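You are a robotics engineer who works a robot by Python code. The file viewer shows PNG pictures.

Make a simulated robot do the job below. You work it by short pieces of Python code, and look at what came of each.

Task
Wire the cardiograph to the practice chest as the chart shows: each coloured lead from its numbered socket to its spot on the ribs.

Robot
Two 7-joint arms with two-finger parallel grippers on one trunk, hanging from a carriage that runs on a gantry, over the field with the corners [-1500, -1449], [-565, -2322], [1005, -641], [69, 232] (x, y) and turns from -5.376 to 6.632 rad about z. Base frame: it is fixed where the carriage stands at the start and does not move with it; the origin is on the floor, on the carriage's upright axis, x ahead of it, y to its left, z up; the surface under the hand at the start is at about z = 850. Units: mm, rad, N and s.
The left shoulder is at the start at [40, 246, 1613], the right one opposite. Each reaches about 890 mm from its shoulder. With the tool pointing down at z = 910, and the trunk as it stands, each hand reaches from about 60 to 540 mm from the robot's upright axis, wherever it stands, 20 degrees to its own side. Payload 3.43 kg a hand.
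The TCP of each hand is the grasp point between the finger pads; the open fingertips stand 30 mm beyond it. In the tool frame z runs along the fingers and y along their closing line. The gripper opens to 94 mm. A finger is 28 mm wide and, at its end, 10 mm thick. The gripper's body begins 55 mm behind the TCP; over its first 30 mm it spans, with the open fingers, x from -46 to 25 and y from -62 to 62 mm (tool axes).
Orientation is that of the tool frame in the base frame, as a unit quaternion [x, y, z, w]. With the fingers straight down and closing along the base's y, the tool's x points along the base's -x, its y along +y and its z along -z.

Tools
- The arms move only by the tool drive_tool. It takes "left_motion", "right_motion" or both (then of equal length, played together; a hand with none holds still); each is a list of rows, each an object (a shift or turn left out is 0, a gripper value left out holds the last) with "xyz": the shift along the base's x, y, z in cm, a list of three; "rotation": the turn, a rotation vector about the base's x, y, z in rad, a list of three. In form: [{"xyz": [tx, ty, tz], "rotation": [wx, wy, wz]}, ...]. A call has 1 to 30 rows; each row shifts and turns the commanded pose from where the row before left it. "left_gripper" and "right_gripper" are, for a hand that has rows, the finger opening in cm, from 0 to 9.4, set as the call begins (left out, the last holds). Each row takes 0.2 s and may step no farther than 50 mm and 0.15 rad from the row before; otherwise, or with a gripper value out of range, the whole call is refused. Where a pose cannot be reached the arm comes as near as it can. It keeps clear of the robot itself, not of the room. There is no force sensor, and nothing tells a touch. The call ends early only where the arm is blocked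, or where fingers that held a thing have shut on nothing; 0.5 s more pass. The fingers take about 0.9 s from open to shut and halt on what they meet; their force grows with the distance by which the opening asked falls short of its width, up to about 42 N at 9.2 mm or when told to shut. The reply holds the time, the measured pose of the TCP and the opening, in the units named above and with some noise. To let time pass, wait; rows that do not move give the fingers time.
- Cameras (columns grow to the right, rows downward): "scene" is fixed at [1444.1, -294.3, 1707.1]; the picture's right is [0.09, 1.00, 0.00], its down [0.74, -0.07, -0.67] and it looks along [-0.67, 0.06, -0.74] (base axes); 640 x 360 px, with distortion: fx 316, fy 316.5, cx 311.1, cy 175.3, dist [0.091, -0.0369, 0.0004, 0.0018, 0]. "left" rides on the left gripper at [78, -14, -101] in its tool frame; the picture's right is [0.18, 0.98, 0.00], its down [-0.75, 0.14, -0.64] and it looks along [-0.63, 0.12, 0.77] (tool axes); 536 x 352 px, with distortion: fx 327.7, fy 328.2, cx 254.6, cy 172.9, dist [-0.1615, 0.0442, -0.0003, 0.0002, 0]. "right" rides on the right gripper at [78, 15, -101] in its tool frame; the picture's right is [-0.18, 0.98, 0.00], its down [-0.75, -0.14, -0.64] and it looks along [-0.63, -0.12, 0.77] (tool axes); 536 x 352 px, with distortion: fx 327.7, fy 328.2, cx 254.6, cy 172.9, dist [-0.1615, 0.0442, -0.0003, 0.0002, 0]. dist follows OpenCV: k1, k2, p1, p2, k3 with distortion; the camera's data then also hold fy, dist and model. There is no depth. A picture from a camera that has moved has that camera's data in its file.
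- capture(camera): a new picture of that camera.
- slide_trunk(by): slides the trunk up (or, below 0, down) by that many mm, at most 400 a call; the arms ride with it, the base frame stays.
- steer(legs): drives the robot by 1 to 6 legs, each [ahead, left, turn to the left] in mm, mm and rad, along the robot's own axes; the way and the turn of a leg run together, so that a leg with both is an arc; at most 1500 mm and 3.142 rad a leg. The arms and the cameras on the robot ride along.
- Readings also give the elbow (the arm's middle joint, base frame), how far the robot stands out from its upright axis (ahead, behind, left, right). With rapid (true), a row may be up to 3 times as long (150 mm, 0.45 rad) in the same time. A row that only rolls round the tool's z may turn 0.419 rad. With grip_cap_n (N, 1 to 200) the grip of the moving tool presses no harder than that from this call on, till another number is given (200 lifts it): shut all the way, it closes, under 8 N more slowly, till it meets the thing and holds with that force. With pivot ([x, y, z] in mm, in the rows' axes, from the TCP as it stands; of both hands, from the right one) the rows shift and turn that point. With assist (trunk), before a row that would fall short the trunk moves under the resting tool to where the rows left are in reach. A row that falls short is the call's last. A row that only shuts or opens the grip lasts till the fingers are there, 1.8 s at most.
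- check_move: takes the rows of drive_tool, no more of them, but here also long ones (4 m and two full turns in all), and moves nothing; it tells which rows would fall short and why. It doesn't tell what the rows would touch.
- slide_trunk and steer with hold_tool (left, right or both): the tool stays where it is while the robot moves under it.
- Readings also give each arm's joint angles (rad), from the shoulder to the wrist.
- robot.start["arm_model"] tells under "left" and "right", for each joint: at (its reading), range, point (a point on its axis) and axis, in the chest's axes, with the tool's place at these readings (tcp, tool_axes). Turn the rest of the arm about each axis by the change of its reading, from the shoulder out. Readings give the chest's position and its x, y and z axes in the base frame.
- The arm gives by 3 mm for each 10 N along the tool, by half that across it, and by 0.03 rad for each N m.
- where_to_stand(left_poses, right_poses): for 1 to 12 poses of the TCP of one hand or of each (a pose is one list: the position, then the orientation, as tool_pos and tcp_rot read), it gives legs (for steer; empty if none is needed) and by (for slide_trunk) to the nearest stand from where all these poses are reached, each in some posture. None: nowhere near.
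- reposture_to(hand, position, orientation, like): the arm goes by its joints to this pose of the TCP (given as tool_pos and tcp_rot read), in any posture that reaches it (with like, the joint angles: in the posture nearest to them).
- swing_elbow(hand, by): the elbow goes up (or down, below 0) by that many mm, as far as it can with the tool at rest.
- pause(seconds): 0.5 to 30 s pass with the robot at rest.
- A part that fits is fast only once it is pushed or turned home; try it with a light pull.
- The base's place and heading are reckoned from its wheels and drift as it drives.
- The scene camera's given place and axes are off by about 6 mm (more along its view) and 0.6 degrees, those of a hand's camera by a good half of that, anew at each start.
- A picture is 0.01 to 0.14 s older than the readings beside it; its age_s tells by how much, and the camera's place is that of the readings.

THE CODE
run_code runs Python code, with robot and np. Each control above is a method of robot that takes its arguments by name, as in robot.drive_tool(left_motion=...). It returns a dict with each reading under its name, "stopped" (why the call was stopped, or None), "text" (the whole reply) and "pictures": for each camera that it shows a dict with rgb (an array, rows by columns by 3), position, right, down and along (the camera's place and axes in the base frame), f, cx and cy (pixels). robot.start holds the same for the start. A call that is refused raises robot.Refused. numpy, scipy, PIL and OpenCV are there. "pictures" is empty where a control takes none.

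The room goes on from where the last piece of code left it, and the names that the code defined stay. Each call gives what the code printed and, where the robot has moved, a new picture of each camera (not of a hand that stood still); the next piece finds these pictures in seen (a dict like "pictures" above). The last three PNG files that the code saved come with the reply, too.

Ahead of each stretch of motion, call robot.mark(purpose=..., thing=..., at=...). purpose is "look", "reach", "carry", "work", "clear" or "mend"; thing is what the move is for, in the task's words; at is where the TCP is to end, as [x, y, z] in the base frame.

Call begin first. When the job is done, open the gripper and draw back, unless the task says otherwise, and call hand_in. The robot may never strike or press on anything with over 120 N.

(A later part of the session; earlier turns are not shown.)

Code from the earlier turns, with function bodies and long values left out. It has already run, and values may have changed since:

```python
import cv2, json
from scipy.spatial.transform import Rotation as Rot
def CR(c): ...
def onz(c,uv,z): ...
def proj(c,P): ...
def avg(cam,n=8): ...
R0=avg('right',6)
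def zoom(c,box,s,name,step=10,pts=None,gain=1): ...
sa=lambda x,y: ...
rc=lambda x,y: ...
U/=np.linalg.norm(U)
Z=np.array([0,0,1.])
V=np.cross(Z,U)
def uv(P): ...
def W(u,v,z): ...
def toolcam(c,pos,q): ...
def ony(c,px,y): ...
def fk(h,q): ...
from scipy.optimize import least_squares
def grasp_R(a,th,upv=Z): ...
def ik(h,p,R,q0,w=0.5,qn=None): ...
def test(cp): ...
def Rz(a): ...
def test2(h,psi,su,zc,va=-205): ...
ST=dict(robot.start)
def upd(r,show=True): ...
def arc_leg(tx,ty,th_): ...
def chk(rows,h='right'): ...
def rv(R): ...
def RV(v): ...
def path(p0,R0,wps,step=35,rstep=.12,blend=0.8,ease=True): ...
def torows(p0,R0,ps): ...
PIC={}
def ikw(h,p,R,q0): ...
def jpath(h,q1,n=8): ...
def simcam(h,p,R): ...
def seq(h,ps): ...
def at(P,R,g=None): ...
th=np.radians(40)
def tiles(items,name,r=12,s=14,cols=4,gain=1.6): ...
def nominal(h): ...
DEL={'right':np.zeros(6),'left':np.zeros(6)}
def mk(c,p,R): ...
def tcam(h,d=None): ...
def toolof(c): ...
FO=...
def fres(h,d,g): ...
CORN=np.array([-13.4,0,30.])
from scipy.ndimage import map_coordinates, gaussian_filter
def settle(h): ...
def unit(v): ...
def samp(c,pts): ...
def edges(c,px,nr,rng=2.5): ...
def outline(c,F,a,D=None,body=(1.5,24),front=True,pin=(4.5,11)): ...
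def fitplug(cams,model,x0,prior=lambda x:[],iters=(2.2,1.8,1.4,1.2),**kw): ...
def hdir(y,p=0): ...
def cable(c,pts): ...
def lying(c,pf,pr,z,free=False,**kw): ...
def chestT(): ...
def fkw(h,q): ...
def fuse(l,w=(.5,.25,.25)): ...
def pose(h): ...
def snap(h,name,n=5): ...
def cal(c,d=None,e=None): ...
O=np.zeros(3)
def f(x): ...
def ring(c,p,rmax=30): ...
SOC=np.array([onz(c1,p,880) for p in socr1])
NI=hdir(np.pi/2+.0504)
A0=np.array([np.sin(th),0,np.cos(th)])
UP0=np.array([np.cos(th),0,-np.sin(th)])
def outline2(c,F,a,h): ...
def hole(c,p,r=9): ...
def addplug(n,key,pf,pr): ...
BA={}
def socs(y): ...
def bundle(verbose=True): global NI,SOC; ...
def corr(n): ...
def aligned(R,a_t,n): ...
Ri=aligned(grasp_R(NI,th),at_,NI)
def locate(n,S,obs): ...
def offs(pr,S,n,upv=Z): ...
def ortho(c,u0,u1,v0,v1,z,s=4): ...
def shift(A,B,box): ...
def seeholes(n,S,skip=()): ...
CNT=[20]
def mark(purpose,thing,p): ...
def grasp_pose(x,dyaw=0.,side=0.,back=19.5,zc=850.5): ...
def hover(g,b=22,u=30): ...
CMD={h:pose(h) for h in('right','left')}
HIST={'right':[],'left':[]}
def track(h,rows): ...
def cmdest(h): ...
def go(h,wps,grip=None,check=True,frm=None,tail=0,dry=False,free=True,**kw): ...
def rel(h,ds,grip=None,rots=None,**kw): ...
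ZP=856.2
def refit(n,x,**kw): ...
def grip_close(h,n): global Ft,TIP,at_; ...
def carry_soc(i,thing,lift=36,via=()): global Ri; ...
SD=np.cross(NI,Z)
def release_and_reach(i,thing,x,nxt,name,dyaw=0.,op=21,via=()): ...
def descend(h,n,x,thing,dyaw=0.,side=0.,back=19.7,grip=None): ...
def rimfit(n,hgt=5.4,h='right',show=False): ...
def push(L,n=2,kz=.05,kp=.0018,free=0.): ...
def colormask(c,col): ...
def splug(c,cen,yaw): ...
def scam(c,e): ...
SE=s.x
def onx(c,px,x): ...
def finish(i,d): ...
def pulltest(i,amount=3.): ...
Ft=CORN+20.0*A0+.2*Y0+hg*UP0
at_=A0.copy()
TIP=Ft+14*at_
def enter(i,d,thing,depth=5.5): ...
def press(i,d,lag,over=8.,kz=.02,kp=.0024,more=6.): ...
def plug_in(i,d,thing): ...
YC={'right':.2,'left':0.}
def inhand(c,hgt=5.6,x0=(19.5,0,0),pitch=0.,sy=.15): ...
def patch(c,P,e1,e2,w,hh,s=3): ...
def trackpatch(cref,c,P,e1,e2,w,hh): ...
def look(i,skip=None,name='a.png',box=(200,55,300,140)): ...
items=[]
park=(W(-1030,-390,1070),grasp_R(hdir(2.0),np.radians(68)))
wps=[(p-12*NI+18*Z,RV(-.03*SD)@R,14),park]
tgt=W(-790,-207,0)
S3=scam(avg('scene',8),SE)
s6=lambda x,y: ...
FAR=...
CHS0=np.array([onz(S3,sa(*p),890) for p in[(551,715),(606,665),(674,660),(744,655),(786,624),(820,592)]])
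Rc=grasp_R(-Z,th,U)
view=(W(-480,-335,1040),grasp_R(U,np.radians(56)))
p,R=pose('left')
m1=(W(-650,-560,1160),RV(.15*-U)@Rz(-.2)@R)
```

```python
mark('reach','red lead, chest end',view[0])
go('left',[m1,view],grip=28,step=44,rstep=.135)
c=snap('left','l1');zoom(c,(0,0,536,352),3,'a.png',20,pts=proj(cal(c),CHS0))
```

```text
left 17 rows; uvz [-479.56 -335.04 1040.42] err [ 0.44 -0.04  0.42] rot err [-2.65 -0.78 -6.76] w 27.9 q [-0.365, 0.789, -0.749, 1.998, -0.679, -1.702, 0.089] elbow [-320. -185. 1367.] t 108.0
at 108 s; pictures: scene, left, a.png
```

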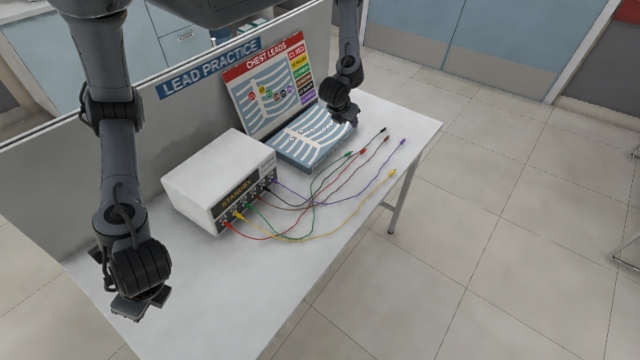

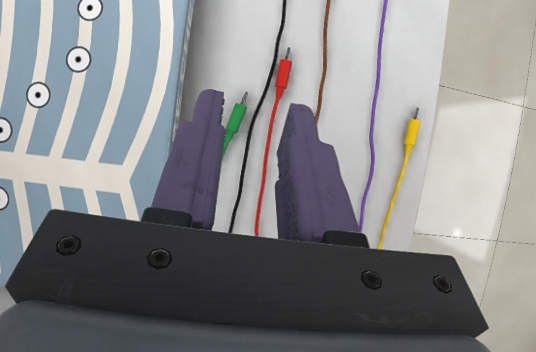

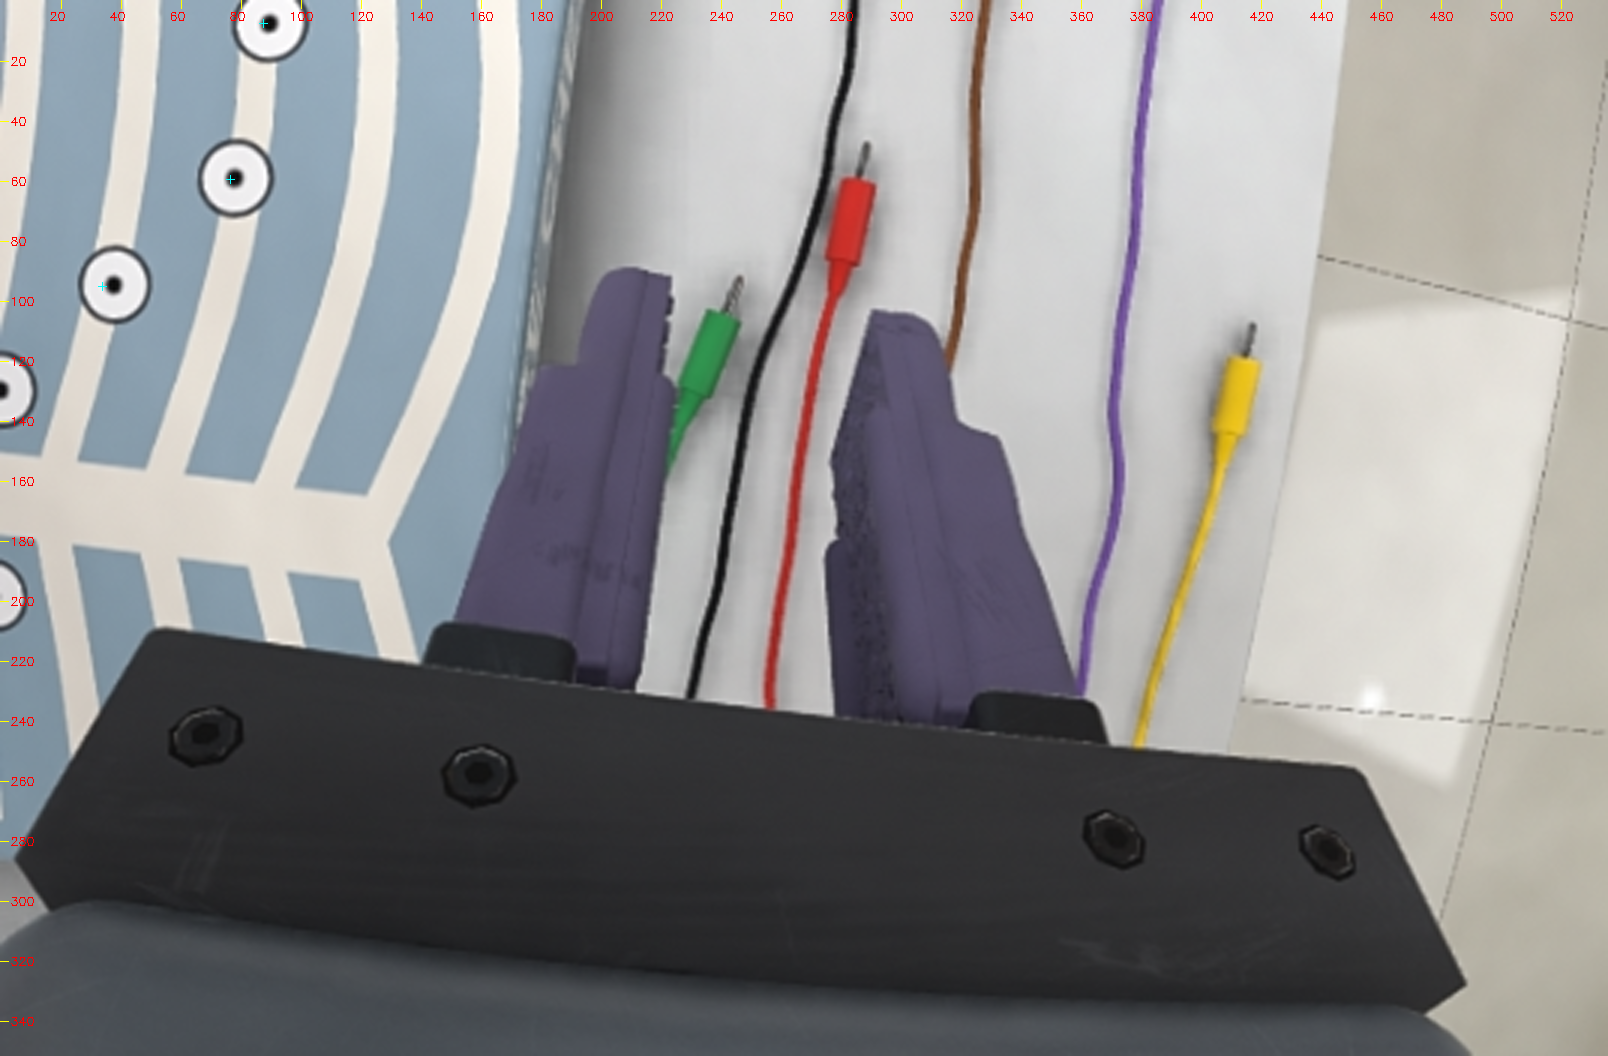

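```python
cl=cal('l1')
for k,p in dict(r=((285.5,60.5),(280.5,87)),g=((240.5,104),(231.5,130)),y=((414.3,119.5),(409.2,144))).items():
    FAR[k],e=lying(cl,*p,ZP,body=(1.5,22));print(k,FAR[k],e)
g=grasp_pose(FAR['r'],zc=850.9);hv=hover(g)
mark('reach','red lead, chest end',g[0])
go('left',[hv],grip=19,step=35)
c=snap('left','l2');zoom(c,(0,0,536,352),2.5,'a.png',20,pts=np.vstack([outline(cal(c),W(x[0],x[1],ZP),hdir(x[2]))[0] for x in(FAR['r'],FAR['g'],FAR['y'])]))
t=tcam('left');its=[]
for n_ in('l1','l2'):
    for sy,sx in((-1,1),(1,1),(1,-1)):
        its.append((PIC[n_],proj(t,[sx*13.48,sy*(PIC[n_]['w']/2+.95),29.9])[0]));print(n_,PIC[n_]['w'],its[-1][1])
tiles(its,'b.png',r=10,s=18,cols=3)
```

```text
r [-390.92 -373.14   -0.07] 0.21128979383004648
g [-439.21 -336.96   -0.25] 0.2582580990132414
y [-424.35 -516.86   -0.07] 0.20595428931901896
left 5 rows; uvz [-447.57 -370.    909.07] err [-0.89 -0.52 -1.38] rot err [3.75 1.34 7.82] w 19.3 q [0.141, 0.564, -1.353, 1.255, -0.625, -1.571, 0.284] elbow [-393. -303. 1311.] t 109.6
l1 27.9 [223.58  91.72]
l1 27.9 [290.33 102.82]
l1 27.9 [276.87 151.07]
l2 19.3 [233.38  93.28]
l2 19.3 [280.9  101.19]
l2 19.3 [268.33 149.78]
at 110 s; pictures: scene, left, a.png, b.png
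```

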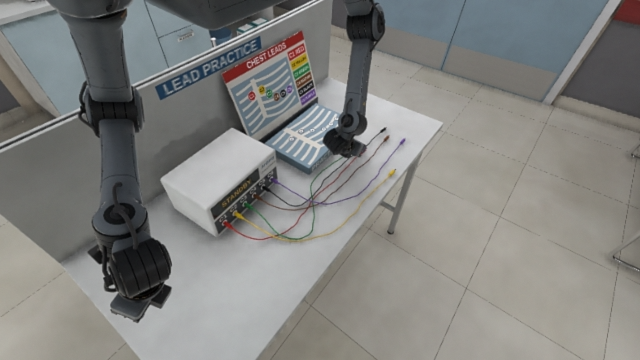

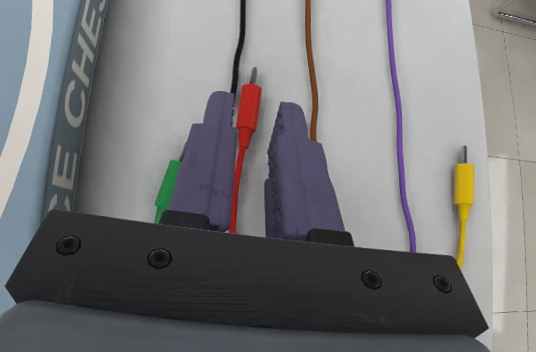

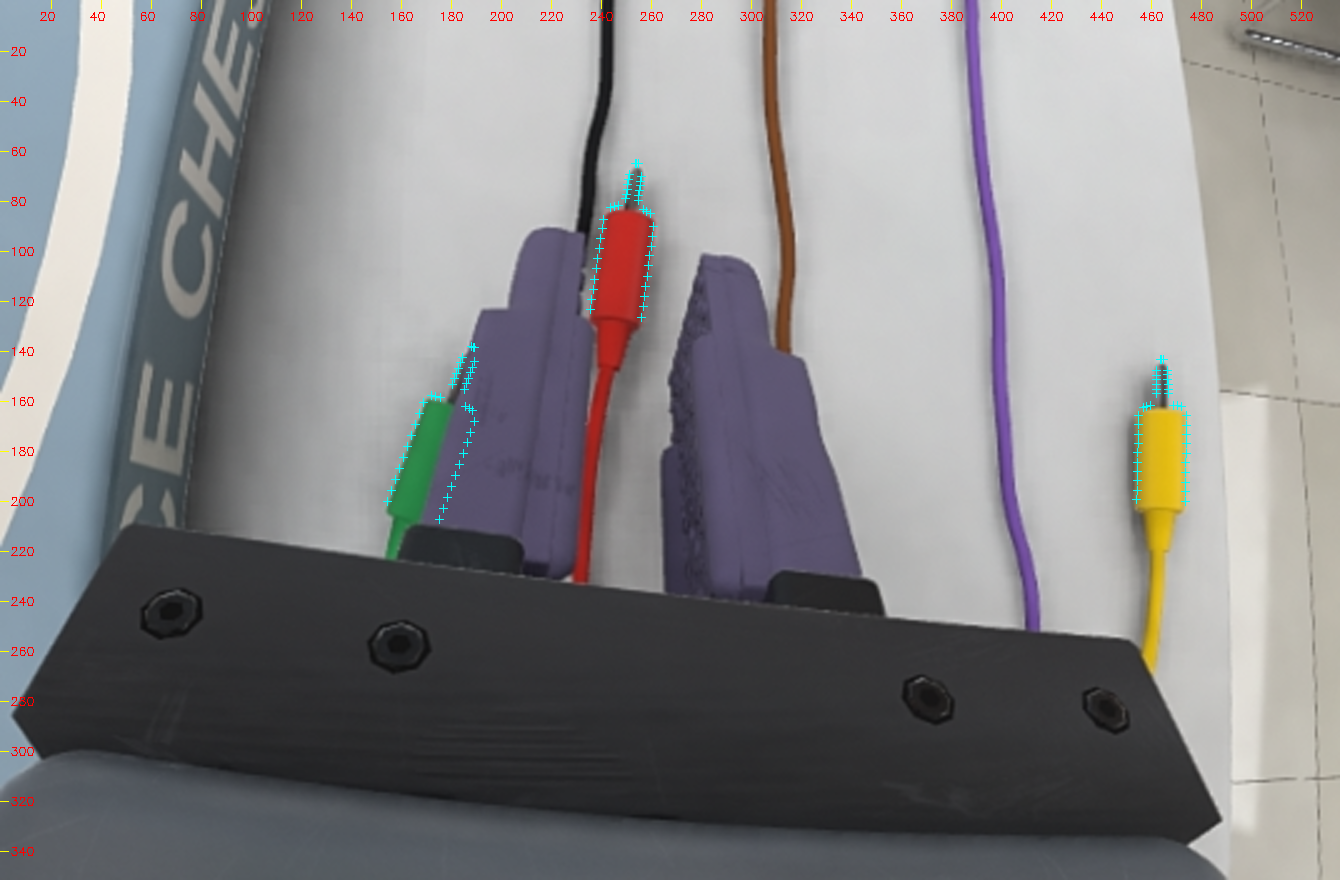

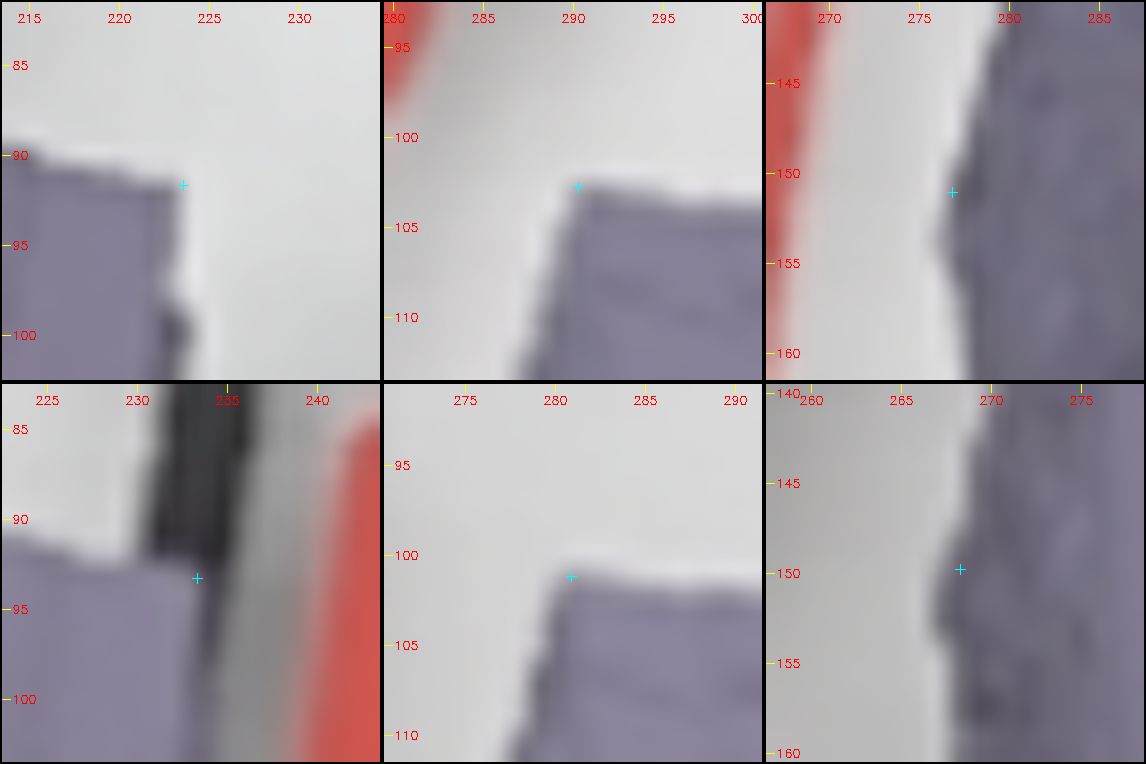

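```python
FO['left']+=[(27.9,-1,1,(223.3,91.6),.5),(27.9,1,1,(290.2,102.6),.5),(19.3,-1,1,(233.6,92.9),.5),(19.3,1,1,(280.1,100.9),.5)]
x=refit('l2',FAR['r']);FAR['r']=x
a=hdir(x[2]);s_=np.cross(Z,a);G=W(x[0],x[1],851.8)-19*a
for cc in(cl,):
  for du in(-8,0,8):
    ts=np.arange(7,25,.1);v=samp(cc,proj(cc,[G+du*a+t*s_ for t in ts])).mean(1);k=ts[v<90];print('black from',k.min(),k.max())
    ts=np.arange(-45,-15,.1);v=samp(cc,proj(cc,[G+du*a+t*s_ for t in ts])).mean(1);k=ts[v<130];print('brown from',k.min(),k.max())
g=grasp_pose(x,back=19.0,zc=850.8);sh=-11.*s_
mark('reach','red lead, chest end',g[0]+sh)
pa,pb=pose('left'),cmdest('left');frm=((pa[0]+pb[0])/2,Rot.from_matrix([pa[1],pb[1]]).mean().as_matrix())
ps=[(frm[0]*.7+.3*(g[0]+13*Z),g[1]),(g[0]+14*Z-3*a,g[1]),(g[0]+7*Z,g[1]),(g[0]+3.8*Z-1*s_,g[1]),(g[0]+3.6*Z-6*s_,g[1]),(g[0]+3.4*Z+sh,g[1]),(g[0]+sh,g[1])]
rows=torows(*frm,ps);print(chk(rows,'left'))
rel('left',[10*np.array(r_['xyz']) for r_ in rows],rots=[r_['rotation'] for r_ in rows])
c=snap('left','l3');print('corner',uv(c['tp']+c['tR']@CORN));zoom(c,(170,30,350,200),6,'a.png',10,gain=1.3)
```

```text
plug [-392.03 -373.29   -0.07] rms 0.17
black from 10.999999999999986 13.899999999999975
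brown from -43.39999999999998 -39.699999999999925
black from 10.299999999999988 13.299999999999978
brown from -42.19999999999996 -38.79999999999991
black from 8.899999999999993 12.59999999999998
brown from -41.799999999999955 -38.399999999999906
every row is in reach
left asked [ 21.24 -12.01 -29.07] moved [ 20.65 -12.   -28.63] turn [ -8.17  -4.95 -13.35] lag [-1.04 -0.26 -0.25] w 19.3
corner [-412.48 -383.16  850.95]
at 111 s; pictures: scene, left, a.png
```

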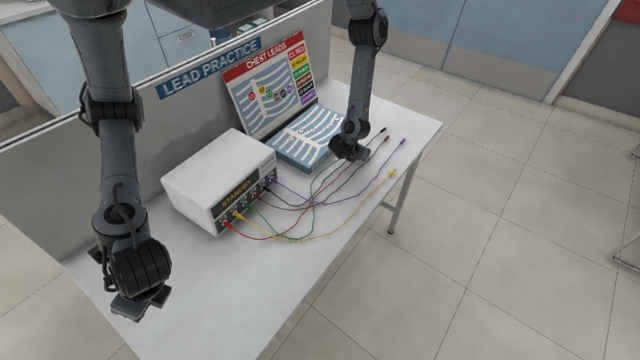

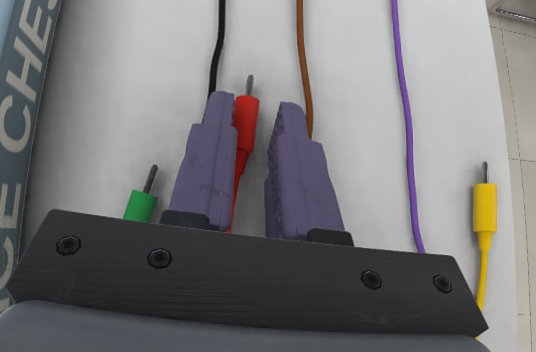

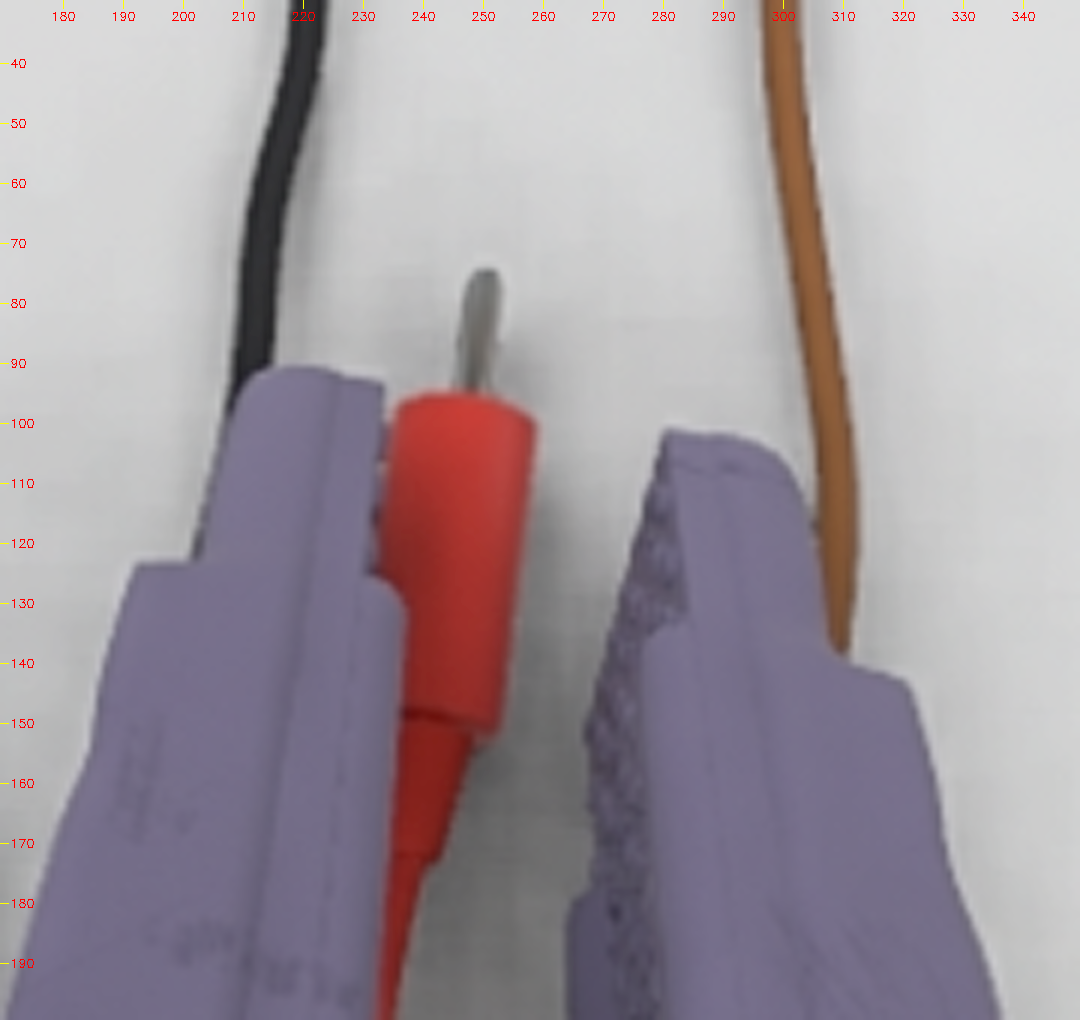

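```python
c3=cal('l3');x,e=lying(c3,(247,99.5),(241,151),ZP,body=(1.5,7));a=hdir(x[2]);C=c['tp']+c['tR']@CORN
fw=(W(x[0],x[1],ZP)-C)@a;print(x,e,fw)
if fw>20.2: rel('left',[(fw-19.0)*a-.3*Z])
def grip_close(h,n,sy=.15):
    global Ft,at_,TIP
    rel(h,[O],grip=0);c=snap(h,n);zc=(c['tp']+c['tR']@CORN)[2];print('corner z',round(zc,2))
    hg=ZP-max(zc,850.3);Ft,at_=inhand(c,hg,pitch=-float((c['tR']@A0)[2]),sy=sy);TIP=Ft+14*at_
    zoom(c,(210,65,300,145),7,'b.png',10,pts=outline2(tcam(h),Ft,at_,h)[0],gain=1.4)
    assert 9<ST[h+'_width']<11.5
grip_close('left','l4',sy=2);rimfit('l4',h='left')
```

```text
[-390.83 -381.45   -0.07] 0.19063956029517262 21.47221954306407
left asked [ 2.47 -0.18 -0.3 ] moved [ 2.97 -0.34 -0.32] turn [-0.56 -0.04 -0.77] lag [-0.54 -0.42 -0.27] w 19.3
left asked [0. 0. 0.] moved [-0.02  0.57 -0.29] turn [ 1.07  0.57 -0.39] lag [-0.55  0.15 -0.56] w 10.4
corner z 850.33
in hand [17.6  -0.52 -0.  ] rms 0.15 tip px [255.12  81.72]
l4 fwd 17.82 y -0.39 pitch 0.032 rms 0.12
at 113 s; pictures: scene, left, b.png
```

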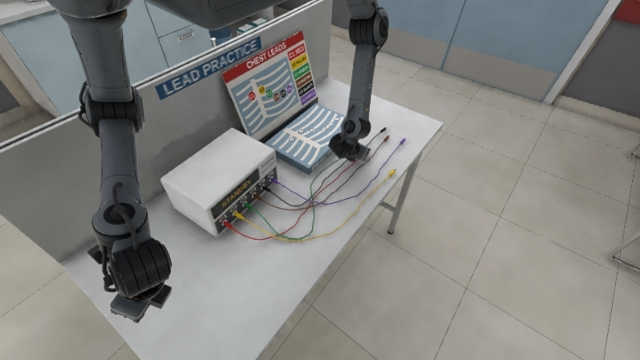

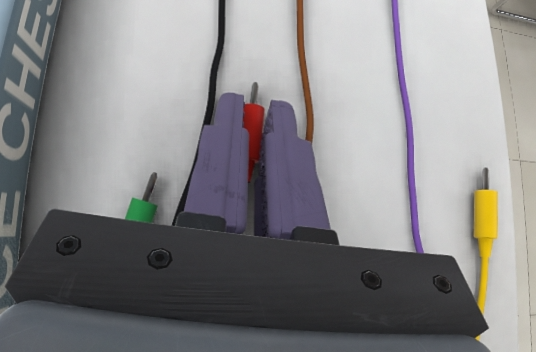

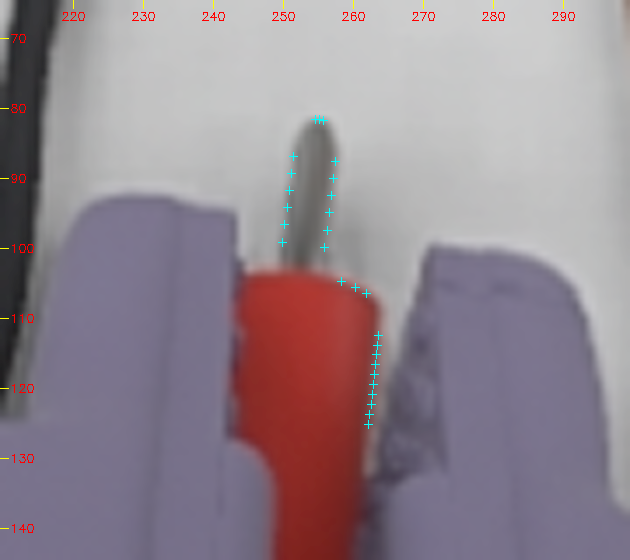

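```python
YC['left']=-.5
FO['left']+=[(10.4,-1,1,(243.3,94.7),.5),(10.4,1,1,(270.6,99.2),.5)]
CS=np.array([onz(cl,p,890) for p in[(-2,198),(-0.5,129.5),(37.3,94.6),(77.7,59),(89,7.3)]]+[CHS0[5]]);print(uv(CS))
def pitchR(f,yaw=0.):
    a=hdir(yaw,-f*np.pi/2);up_=hdir(yaw,(1-f)*np.pi/2);return grasp_R(a,th,up_)
def chest_wps(i,stand,yaw=0.):
    global Ri
    Ri=aligned(pitchR(1,yaw),at_,-Z);p,R=cmdest('left');T0=p+R@TIP;S=CS[i]
    mid=T0*.55+S*.45;mid[2]=S[2]+42
    w=[(p+32*Z,RV(.1*V)@R,20),at(mid,pitchR(.55,yaw/2),TIP)]
    if stand<15: w+=[at(S+24*Z,Ri,TIP),(*at(S+stand*Z,Ri,TIP),10)]
    else: w+=[at(S+stand*Z,Ri,TIP)]
    return w
wps=chest_wps(0,22)
mark('carry','red lead to spot C1 on the chest',at(CS[0],Ri,Ft)[0])
go('left',wps,rstep=.135)
c=snap('left','l5');zoom(c,(0,0,536,352),3,'a.png',20,pts=proj(cal(c),CS[:3]));inhand(c,(Ft-CORN)@UP0)
zoom(avg('scene',4),(190,80,420,270),5,'c.png',20)
```

```text
[[-549.53 -133.79  890.  ]
 [-489.81 -131.59  890.  ]
 [-456.5  -163.07  890.  ]
 [-423.08 -194.59  890.  ]
 [-379.   -197.62  890.  ]
 [-335.67 -193.84  890.  ]]
left 14 rows; uvz [-525.86 -136.17  958.09] err [ 0.09 -1.92  0.04] rot err [0.41 1.43 2.  ] w 10.4 q [-0.038, 1.049, -1.897, 1.553, 0.375, 0.192, 0.009] elbow [-268. -237. 1419.] t 116.6
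in hand [17.75 -0.34  0.  ] rms 0.32 tip px [255.62  81.49]
at 117 s; pictures: scene, left, a.png, c.png
```

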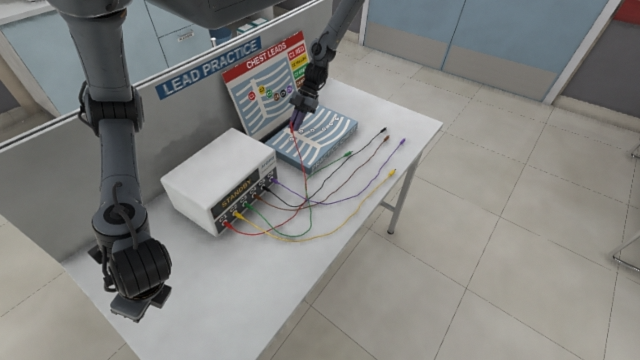

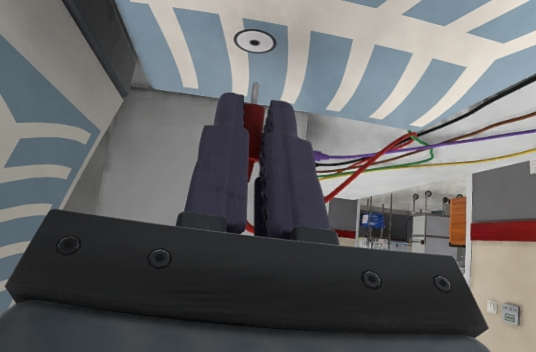

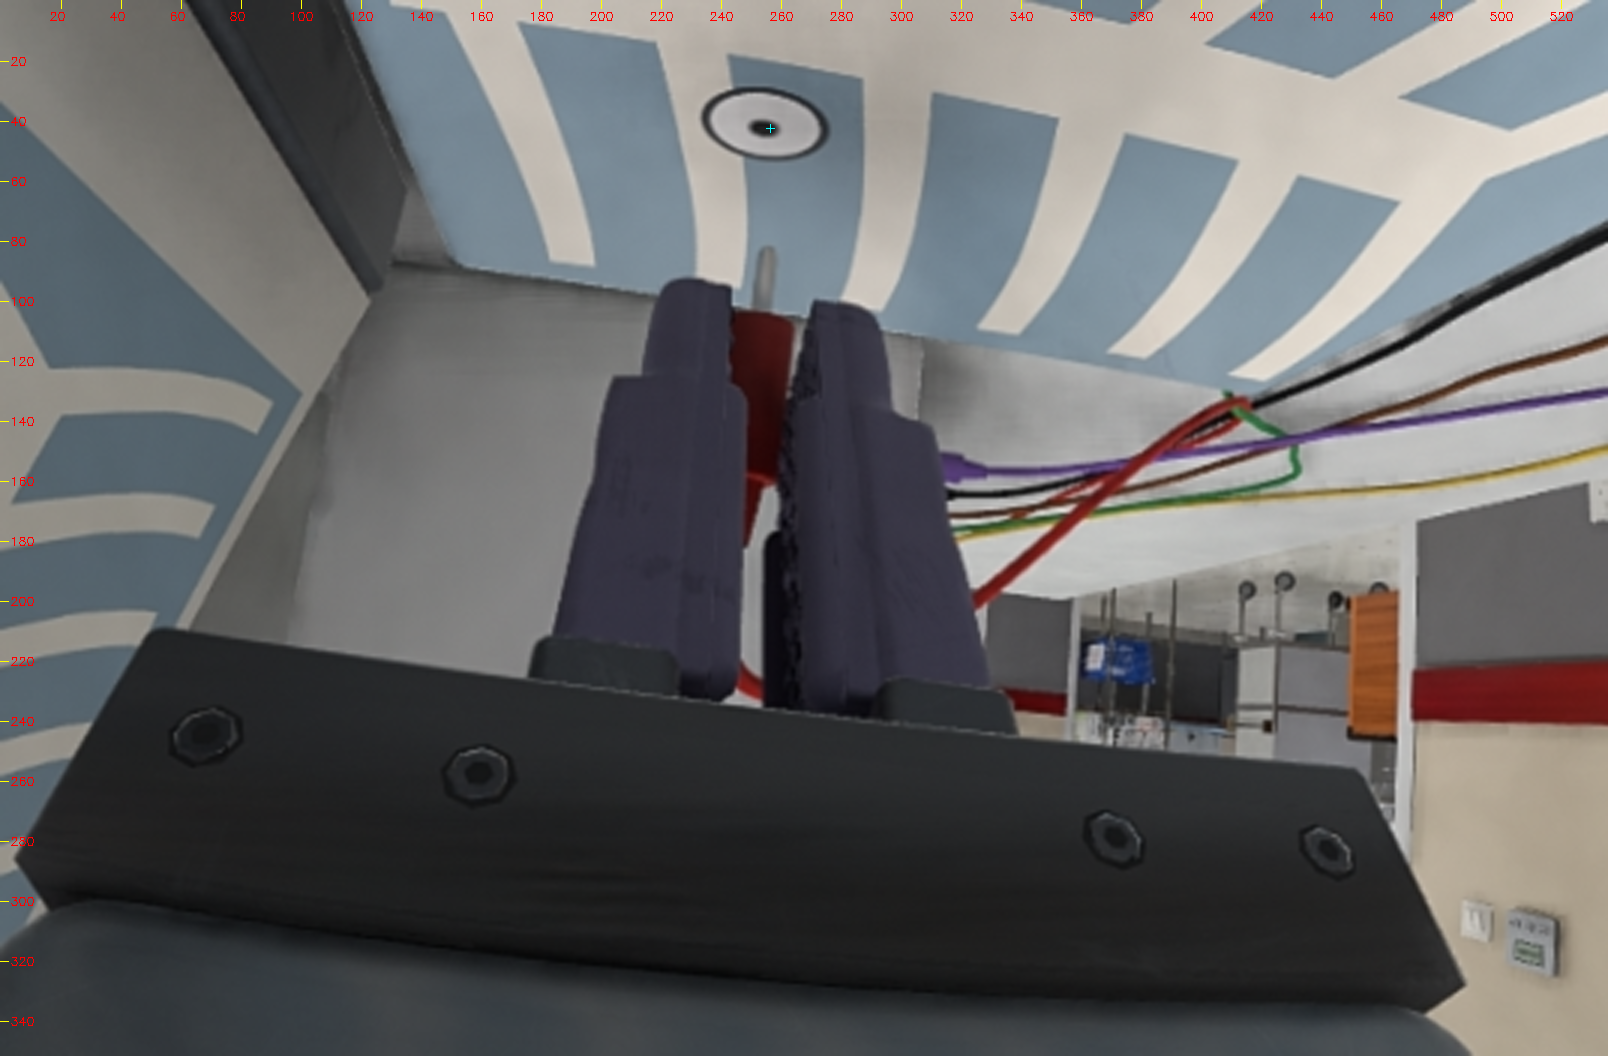

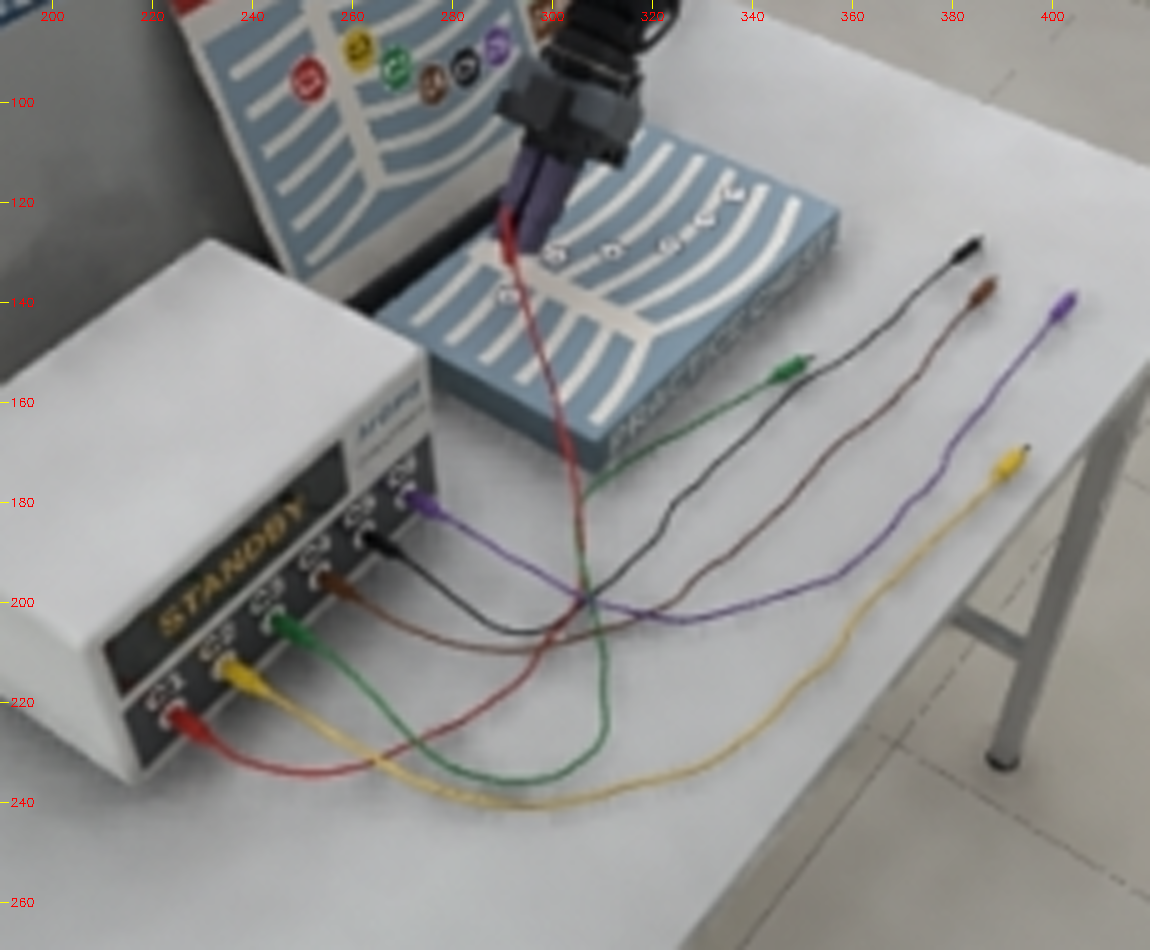

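```python
def subpix(c,p,w=4):
    g=c['rgb'][...,0].astype(np.float32);q=cv2.cornerSubPix(g,np.array([[p]],np.float32),(w,w),(1,1),(3,50,.01))[0,0].astype(float)
    return q if np.linalg.norm(q-p)<2.5 else None
A1=[(12,179.5),(23.5,181),(46.5,184),(59,185.5),(82,188.5),(95,190),(120,193),(60.5,157.5),(84,160.3),(97.5,162),(122,164.7)]
A5=[(287,25.5),(310,30),(352.5,39),(374.5,43.5),(412.5,52.7),(432,57.5),(466,66.7),(401,14),(444,25),(465.5,32),(503,43)]
LO=[]
for j,(p1,p5) in enumerate(zip(A1,A5)):
    q1,q5=subpix(PIC['l1'],p1),subpix(PIC['l5'],p5)
    if q1 is not None and q5 is not None: LO+=[('l1',('t',j),q1,.4),('l5',('t',j),q5,.5)]
for i,p in((2,(37.3,94.6)),(3,(77.7,59)),(4,(89,7.3))): LO.append(('l1',('s',i),hole(PIC['l1'],p,6),.15))
LO.append(('l1',('s',1),np.array([-.3,129.5]),.6))
LO.append(('l5',('s',0),hole(PIC['l5'],(254.5,42),7),.15))
for n_ in('l1','l2','l3','l4'):
    x=refit(n_,FAR['y'],body=(1.5,22));LO.append((n_,('p','y'),proj(cal(n_),W(x[0],x[1],ZP))[0],.25))
for n_ in('l1','l2'):
    x=refit(n_,FAR['r']);LO.append((n_,('p','r'),proj(cal(n_),W(x[0],x[1],ZP))[0],.25))
print([(o[0],o[1],o[2]) for o in LO if o[1][0]=='s'])
LB={}
def lbundle(verbose=True):
    global CS
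    names=sorted({o[0] for o in LO});keys=sorted({o[1] for o in LO},key=str);zi={'s':0,'t':1,'p':2};z0=[890,889,ZP]
    def un(x):
        o=12+2*len(keys)
        return x[:6],x[6:9],x[9:12],{k:W(x[12+2*i],x[13+2*i],x[9+zi[k[0]]]) for i,k in enumerate(keys)},{n:x[o+6*i:o+6*i+6] for i,n in enumerate(names)}
    def f(x):
        d,g,z,P,E=un(x);r=[]
        for n in names:
            ob=[o for o in LO if o[0]==n];r.append(((proj(cal(n,d,E[n]),[P[o[1]] for o in ob])-[o[2] for o in ob])/np.array([o[3] for o in ob])[:,None]).ravel())
        r+=[fres('left',d,g),(g-BA['g'])/.15,[(z[2]-ZP)/.4,(z[0]-z[1]-1)/1]]+[np.r_[e[:3]/.45,e[3:]/.0015] for e in E.values()]
        return np.concatenate(r)
    P0=[]
    for k in keys:
        o=next(o for o in LO if o[1]==k);P0+=list(uv(onz(cal(o[0]),o[2],z0[zi[k[0]]]))[:2])
    x0=np.r_[DEL['left'],BA['g'],z0,P0,np.zeros(6*len(names))]
    s=least_squares(f,x0,x_scale='jac',loss='soft_l1',f_scale=2);d,g,z,P,E=un(s.x);sd=np.sqrt(np.diag(np.linalg.inv(s.jac.T@s.jac)))
    print('cam',d[:3],d[3:]*1e3,'z',z,'sd',sd[9:12],'cost',round(s.cost,1),len(s.fun)-len(x0))
    if verbose:
        for n in names: print(n,uv(E[n][:3]),1e3*uv(E[n][3:]))
    DEL['left']=d.copy();BA['E'].update(E);LB.update(P=P,z=z)
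    for i in range(6):
        if ('s',i) in P: CS[i]=P[('s',i)]
        else: CS[i][2]=z[0]
    print(uv(CS))
lbundle()
def ringfit(c,S):
    "middle line of the dark rim round a chest socket, put on the socket's plane"
    out=[]
    for an in np.linspace(0,2*np.pi,36,endpoint=False):
        ts=np.arange(8,15,.05);v=samp(c,proj(c,[S+t*hdir(an) for t in ts])).mean(1);w=np.clip(v.min()+20-v,0,None);out.append((w*ts).sum()/w.sum())
    an=np.linspace(0,2*np.pi,36,endpoint=False);A=np.c_[np.ones(36),np.cos(an),np.sin(an),np.cos(2*an)];return np.linalg.lstsq(A,np.array(out),rcond=None)[0]
for n_,i in(('l1',2),('l1',3),('l5',0)): print(ringfit(cal(n_,None,BA['E'][n_]),CS[i]))
```

```text
plug [-424.35 -516.86   -0.07] rms 0.21
plug [-425.59 -516.56   -0.08] rms 0.12
plug [-424.08 -517.67   -0.07] rms 0.28
plug [-424.94 -517.03   -0.07] rms 0.24
plug [-390.92 -373.15   -0.06] rms 0.21
plug [-392.03 -373.29   -0.07] rms 0.17
[('l1', ('s', 2), array([37.44, 94.55])), ('l1', ('s', 3), array([77.73, 58.94])), ('l1', ('s', 4), array([89.3 ,  7.42])), ('l1', ('s', 1), array([ -0.3, 129.5])), ('l5', ('s', 0), array([254.27,  42.3 ]))]
cam [0.31 1.32 0.7 ] [-0.88 -0.44  1.66] z [890.68 889.68 856.17] sd [1.23 0.71 0.39] cost 4.9 49
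l1 [-0.14 -0.14 -0.02] [-0.2   0.31 -0.28]
l2 [ 0.55 -0.07  0.34] [-0.49 -0.4   0.68]
l3 [-0.48  0.22 -0.28] [ 0.46  0.13 -0.67]
l4 [0.12 0.   0.02] [-0.03 -0.03  0.18]
l5 [-0.05  0.01 -0.  ] [-0.02  0.06 -0.12]
[[-549.1  -132.83  890.68]
 [-489.96 -132.49  890.68]
 [-456.72 -163.86  890.68]
 [-423.42 -195.23  890.68]
 [-379.61 -198.55  890.68]
 [-335.67 -193.84  890.68]]
[10.27  0.07 -0.31 -0.06]
[10.25  0.02 -0.21 -0.1 ]
[10.18  0.73 -0.07  0.1 ]
at 117 s; pictures: none, as the robot has not moved
```

```python
cR=cal(R0);hp=[hole(R0,rc(*p),4) for p in[(574,438),(623,372),(699,356),(777,341),(831,287)]];print(hp)
cP=cal('r_pre1');hq=[hole(cP,p,4) for p in[(189.4,25.4),(217.8,44.2),(246.7,60.3)]]
def cplx(P): P=uv(P);return P[...,0]+1j*P[...,1]
A=cplx(np.array([onz(cR,p,890.7) for p in hp]));B=cplx(CS)
def sim(a,b,scale=True):
    am,bm=a.mean(),b.mean();k=((b-bm)*np.conj(a-am)).sum()/(abs(a-am)**2).sum()
    if not scale:k/=abs(k)
    print('scale',abs(k),'rot',np.angle(k));return lambda z:(z-am)*k+bm
T=sim(A[1:5],B[1:5]);print(T(A))
A2=cplx(np.array([onz(cP,p,890.7) for p in hq]));c6=T(A2[2]-A2[:2].mean()+A[3:5].mean());print(c6, A2[1]-A2[0],A[4]-A[3])
c=cal('l1',None,BA['E']['l1'])
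for i in(0,1,2):
    pts=[]
    for an in np.linspace(-np.pi,0,25):
        ts=np.arange(8,13,.05);px=proj(c,[CS[i]+t*hdir(an) for t in ts])
        if px[:,0].min()<.3: continue
        v=samp(c,px).mean(1);w=np.clip(v.min()+20-v,0,None);pts.append((an,(w*ts).sum()/w.sum()-10.26))
    pts=np.array(pts);print(i,len(pts),uv(CS[i])[:2]+np.linalg.lstsq(np.c_[np.cos(pts[:,0]),np.sin(pts[:,0])],pts[:,1],rcond=None)[0])
```

```text
[array([228.92, 175.33]), array([248.65, 148.74]), array([279.1 , 142.37]), array([310.27, 135.91]), array([331.77, 114.6 ])]
scale 0.9983400106791473 rot 0.00045159882355473623
[-549.87-133.21j -489.95-132.5j  -456.73-163.84j -423.41-195.23j -379.62-198.56j]
(-335.7329591183819-197.88194223032718j) (43.97321430805533-3.3186075721398254j) (43.86591608629459-3.358668343642279j)
0 16 [-549.48 -133.74]
1 23 [-489.86 -132.93]
2 25 [-456.65 -164.23]
at 117 s; pictures: none, as the robot has not moved
```

```python
LO.append(('l1',('s',0),proj(c,W(-549.7,-133.3,890.68))[0],.25));CS[5]=W(c6.real,c6.imag,890.68)
lbundle(False);ZC=LB['z'][1]
def ribpts(c,poly):
    g=c['rgb'].astype(np.float32);S=4;r=cv2.resize(g[...,0],None,fx=S,fy=S,interpolation=cv2.INTER_CUBIC)
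    m=np.zeros(r.shape,np.uint8);cv2.fillPoly(m,[np.array(poly)*S],1);lo,hi=np.percentile(r[m>0],[25,92]);out=[]
    for ct in cv2.findContours((r>(lo+hi)/2).astype(np.uint8),cv2.RETR_LIST,cv2.CHAIN_APPROX_NONE)[0]:
        ct=ct[:,0]
        for j in range(12,len(ct)-12,20):
            if not m[ct[j,1],ct[j,0]]: continue
            t=(ct[j+12]-ct[j-12]).astype(float)
            if np.linalg.norm((ct[j+12]+ct[j-12])/2-ct[j])>1.8: continue
            t/=np.linalg.norm(t);p=(ct[j]+.5)/S-.5;nr=np.array([t[1],-t[0]]);a,b=samp(c,np.array([p+2*nr,p-2*nr]))
            if a[0]<b[0]: a,b,nr=b,a,-nr
            if not(a[0]>a[2] and b[2]-b[0]>12): continue
            q,gg=edges(c,p[None],nr[None],1.2);P=onz(c,q[0],ZC);T_=unit(onz(c,q[0]+t,ZC)-P);N=np.cross(Z,T_)
            if (onz(c,q[0]+nr,ZC)-P)@N<0:N=-N
            out.append((P,N))
    return out
cl=cal('l1',None,BA['E']['l1'])
RB=ribpts(cl,[(3,3),(178,3),(160,200),(45,205),(3,260)])
cR=cal(R0);A=cplx(np.array([onz(cR,p,CS[0][2]) for p in hp]));T=sim(A,cplx(CS)[:5])
for P,N in ribpts(cR,[(178,188),(286,15),(350,55),(346,160),(280,228)]):
    z=T(cplx(P));P=W(z.real,z.imag,ZC);q=proj(cl,P)[0]
    if q[0]<3 or q[1]<3 or q[1]>205: RB.append((P,N))
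RB=[(P,N) for P,N in RB if np.linalg.norm(CS-P,axis=1).min()>14.5];RP=np.array([a for a,b in RB]);RN=np.array([b for a,b in RB]);print(len(RB))
def llocate(n,holes=()):
    e=np.zeros(6);c=cal(n);ob=seeholes(n,CS,[j for j in range(6) if j not in holes]);fw=PIC[n]['w']*1.3
    for rng in(4.5,2.5,1.5):
        c=cal(n,None,e);q3=(RP-c['position'])@CR(c);p=proj(c,RP)
        k=(q3[:,2]>60)&(np.abs(q3[:,0]/q3[:,2])<1.1)&(np.abs(q3[:,1]/q3[:,2])<.8)&(p[:,0]>6)&(p[:,0]<530)&(p[:,1]>6)&(p[:,1]<200)&~((p[:,1]>84)&(np.abs(p[:,0]-257)<45+fw))
        P,N,p=RP[k],RN[k],p[k];t=proj(c,P+.3*np.cross(Z,N))-p;t/=np.linalg.norm(t,axis=1)[:,None];nr=np.c_[t[:,1],-t[:,0]]
        dn=((proj(c,P+N)-p)*nr).sum(1);nr*=np.sign(dn)[:,None]
        q,g=edges(c,p,nr,rng);a,b=samp(c,q+1.6*nr),samp(c,q-1.6*nr)
        k=(g>15)&(np.abs(dn)>.6)&(a[:,0]-b[:,0]>20)&(b[:,2]-b[:,0]>8)&(np.abs(a[:,0]-a[:,1])<20)&(b[:,1]>.55*a[:,1]);P,q,nr=P[k],q[k],nr[k]
        def f(e):
            c=cal(n,None,e);return np.concatenate([((proj(c,P)-q)*nr).sum(1)/.7,e[:3]/.6,e[3:]/.0015]+[(proj(c,CS[i])[0]-p)/.15 for _,i,p in ob])
        s=least_squares(f,e,x_scale='jac',loss='soft_l1',f_scale=1.5);e=s.x
    BA['E'][n]=e;print('ribs',len(P),'rms %.2f'%(np.sqrt(np.mean(s.fun[:len(P)]**2))*.7),'holes',[o[1] for o in ob],s.fun[len(P)+6:]*.15,'corr',uv(e[:3]),1e3*uv(e[3:]));LB['q']=q
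    return corr(n)
llocate('l5');llocate('l5',[0])
def llook(i,vis=False,name='a.png'):
    CNT[0]+=1;n='l%d'%CNT[0];c=snap('left',n);d=offs(llocate(n,[i] if vis else []),CS[i],-Z,U)
    if name: zoom(c,(205,50,305,135),9,name,10,pts=proj(cal(c,None,BA['E'][n]),CS[i]),gain=1.3)
    return d,n
Ft,at_=inhand(PIC['l4'],5.87,pitch=-float((PIC['l4']['tR']@A0)[2]),sy=2);TIP=Ft+14*at_;YC['left']=float(Ft[1])
offs(corr('l5'),CS[0],-Z,U)
Ri=aligned(pitchR(1),at_,-Z)
go('left',[at(CS[0]+5*Z,Ri,TIP)],frm=corr('l5'),step=9)
d,n=llook(0,True);zoom(PIC[n],(0,0,536,200),2.5,'b.png',20,pts=LB['q'])
```

```text
cam [0.32 1.33 0.71] [-0.98 -0.55  1.76] z [890.23 889.71 856.17] sd [0.68 0.68 0.39] cost 5.0 51
[[-549.81 -132.89  890.23]
 [-489.95 -132.13  890.23]
 [-456.66 -163.57  890.23]
 [-423.31 -194.99  890.23]
 [-379.42 -198.34  890.23]
 [-335.73 -197.88  890.23]]
scale 0.9981641952670364 rot 0.00020770308007125385
471
ribs 130 rms 0.18 holes [] [] corr [ 0.07 -0.06  0.08] [ 0.68 -1.39 -2.56]
ribs 130 rms 0.19 holes [0] [0.02 0.06] corr [ 0.03 -0.09  0.1 ] [ 0.95 -1.25 -2.41]
in hand [17.5  -0.43 -0.  ] rms 0.15 tip px [255.12  81.71]
tip: side 2.93 along -22.02 up 0.39; axis side -0.001 up -0.000
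left 3 rows; uvz [-526.41 -132.09  941.36] err [-0.18  1.18  0.19] rot err [0.85 1.54 1.26] w 10.4 q [-0.056, 1.0, -1.885, 1.473, 0.38, 0.218, 0.026] elbow [-275. -235. 1410.] t 117.6
ribs 134 rms 0.17 holes [0] [-0.03  0.04] corr [ 0.59 -0.77 -0.52] [ 0.26 -1.22 -1.86]
tip: side -0.47 along -4.68 up 0.40; axis side -0.001 up -0.000
at 118 s; pictures: scene, left, a.png, b.png
```

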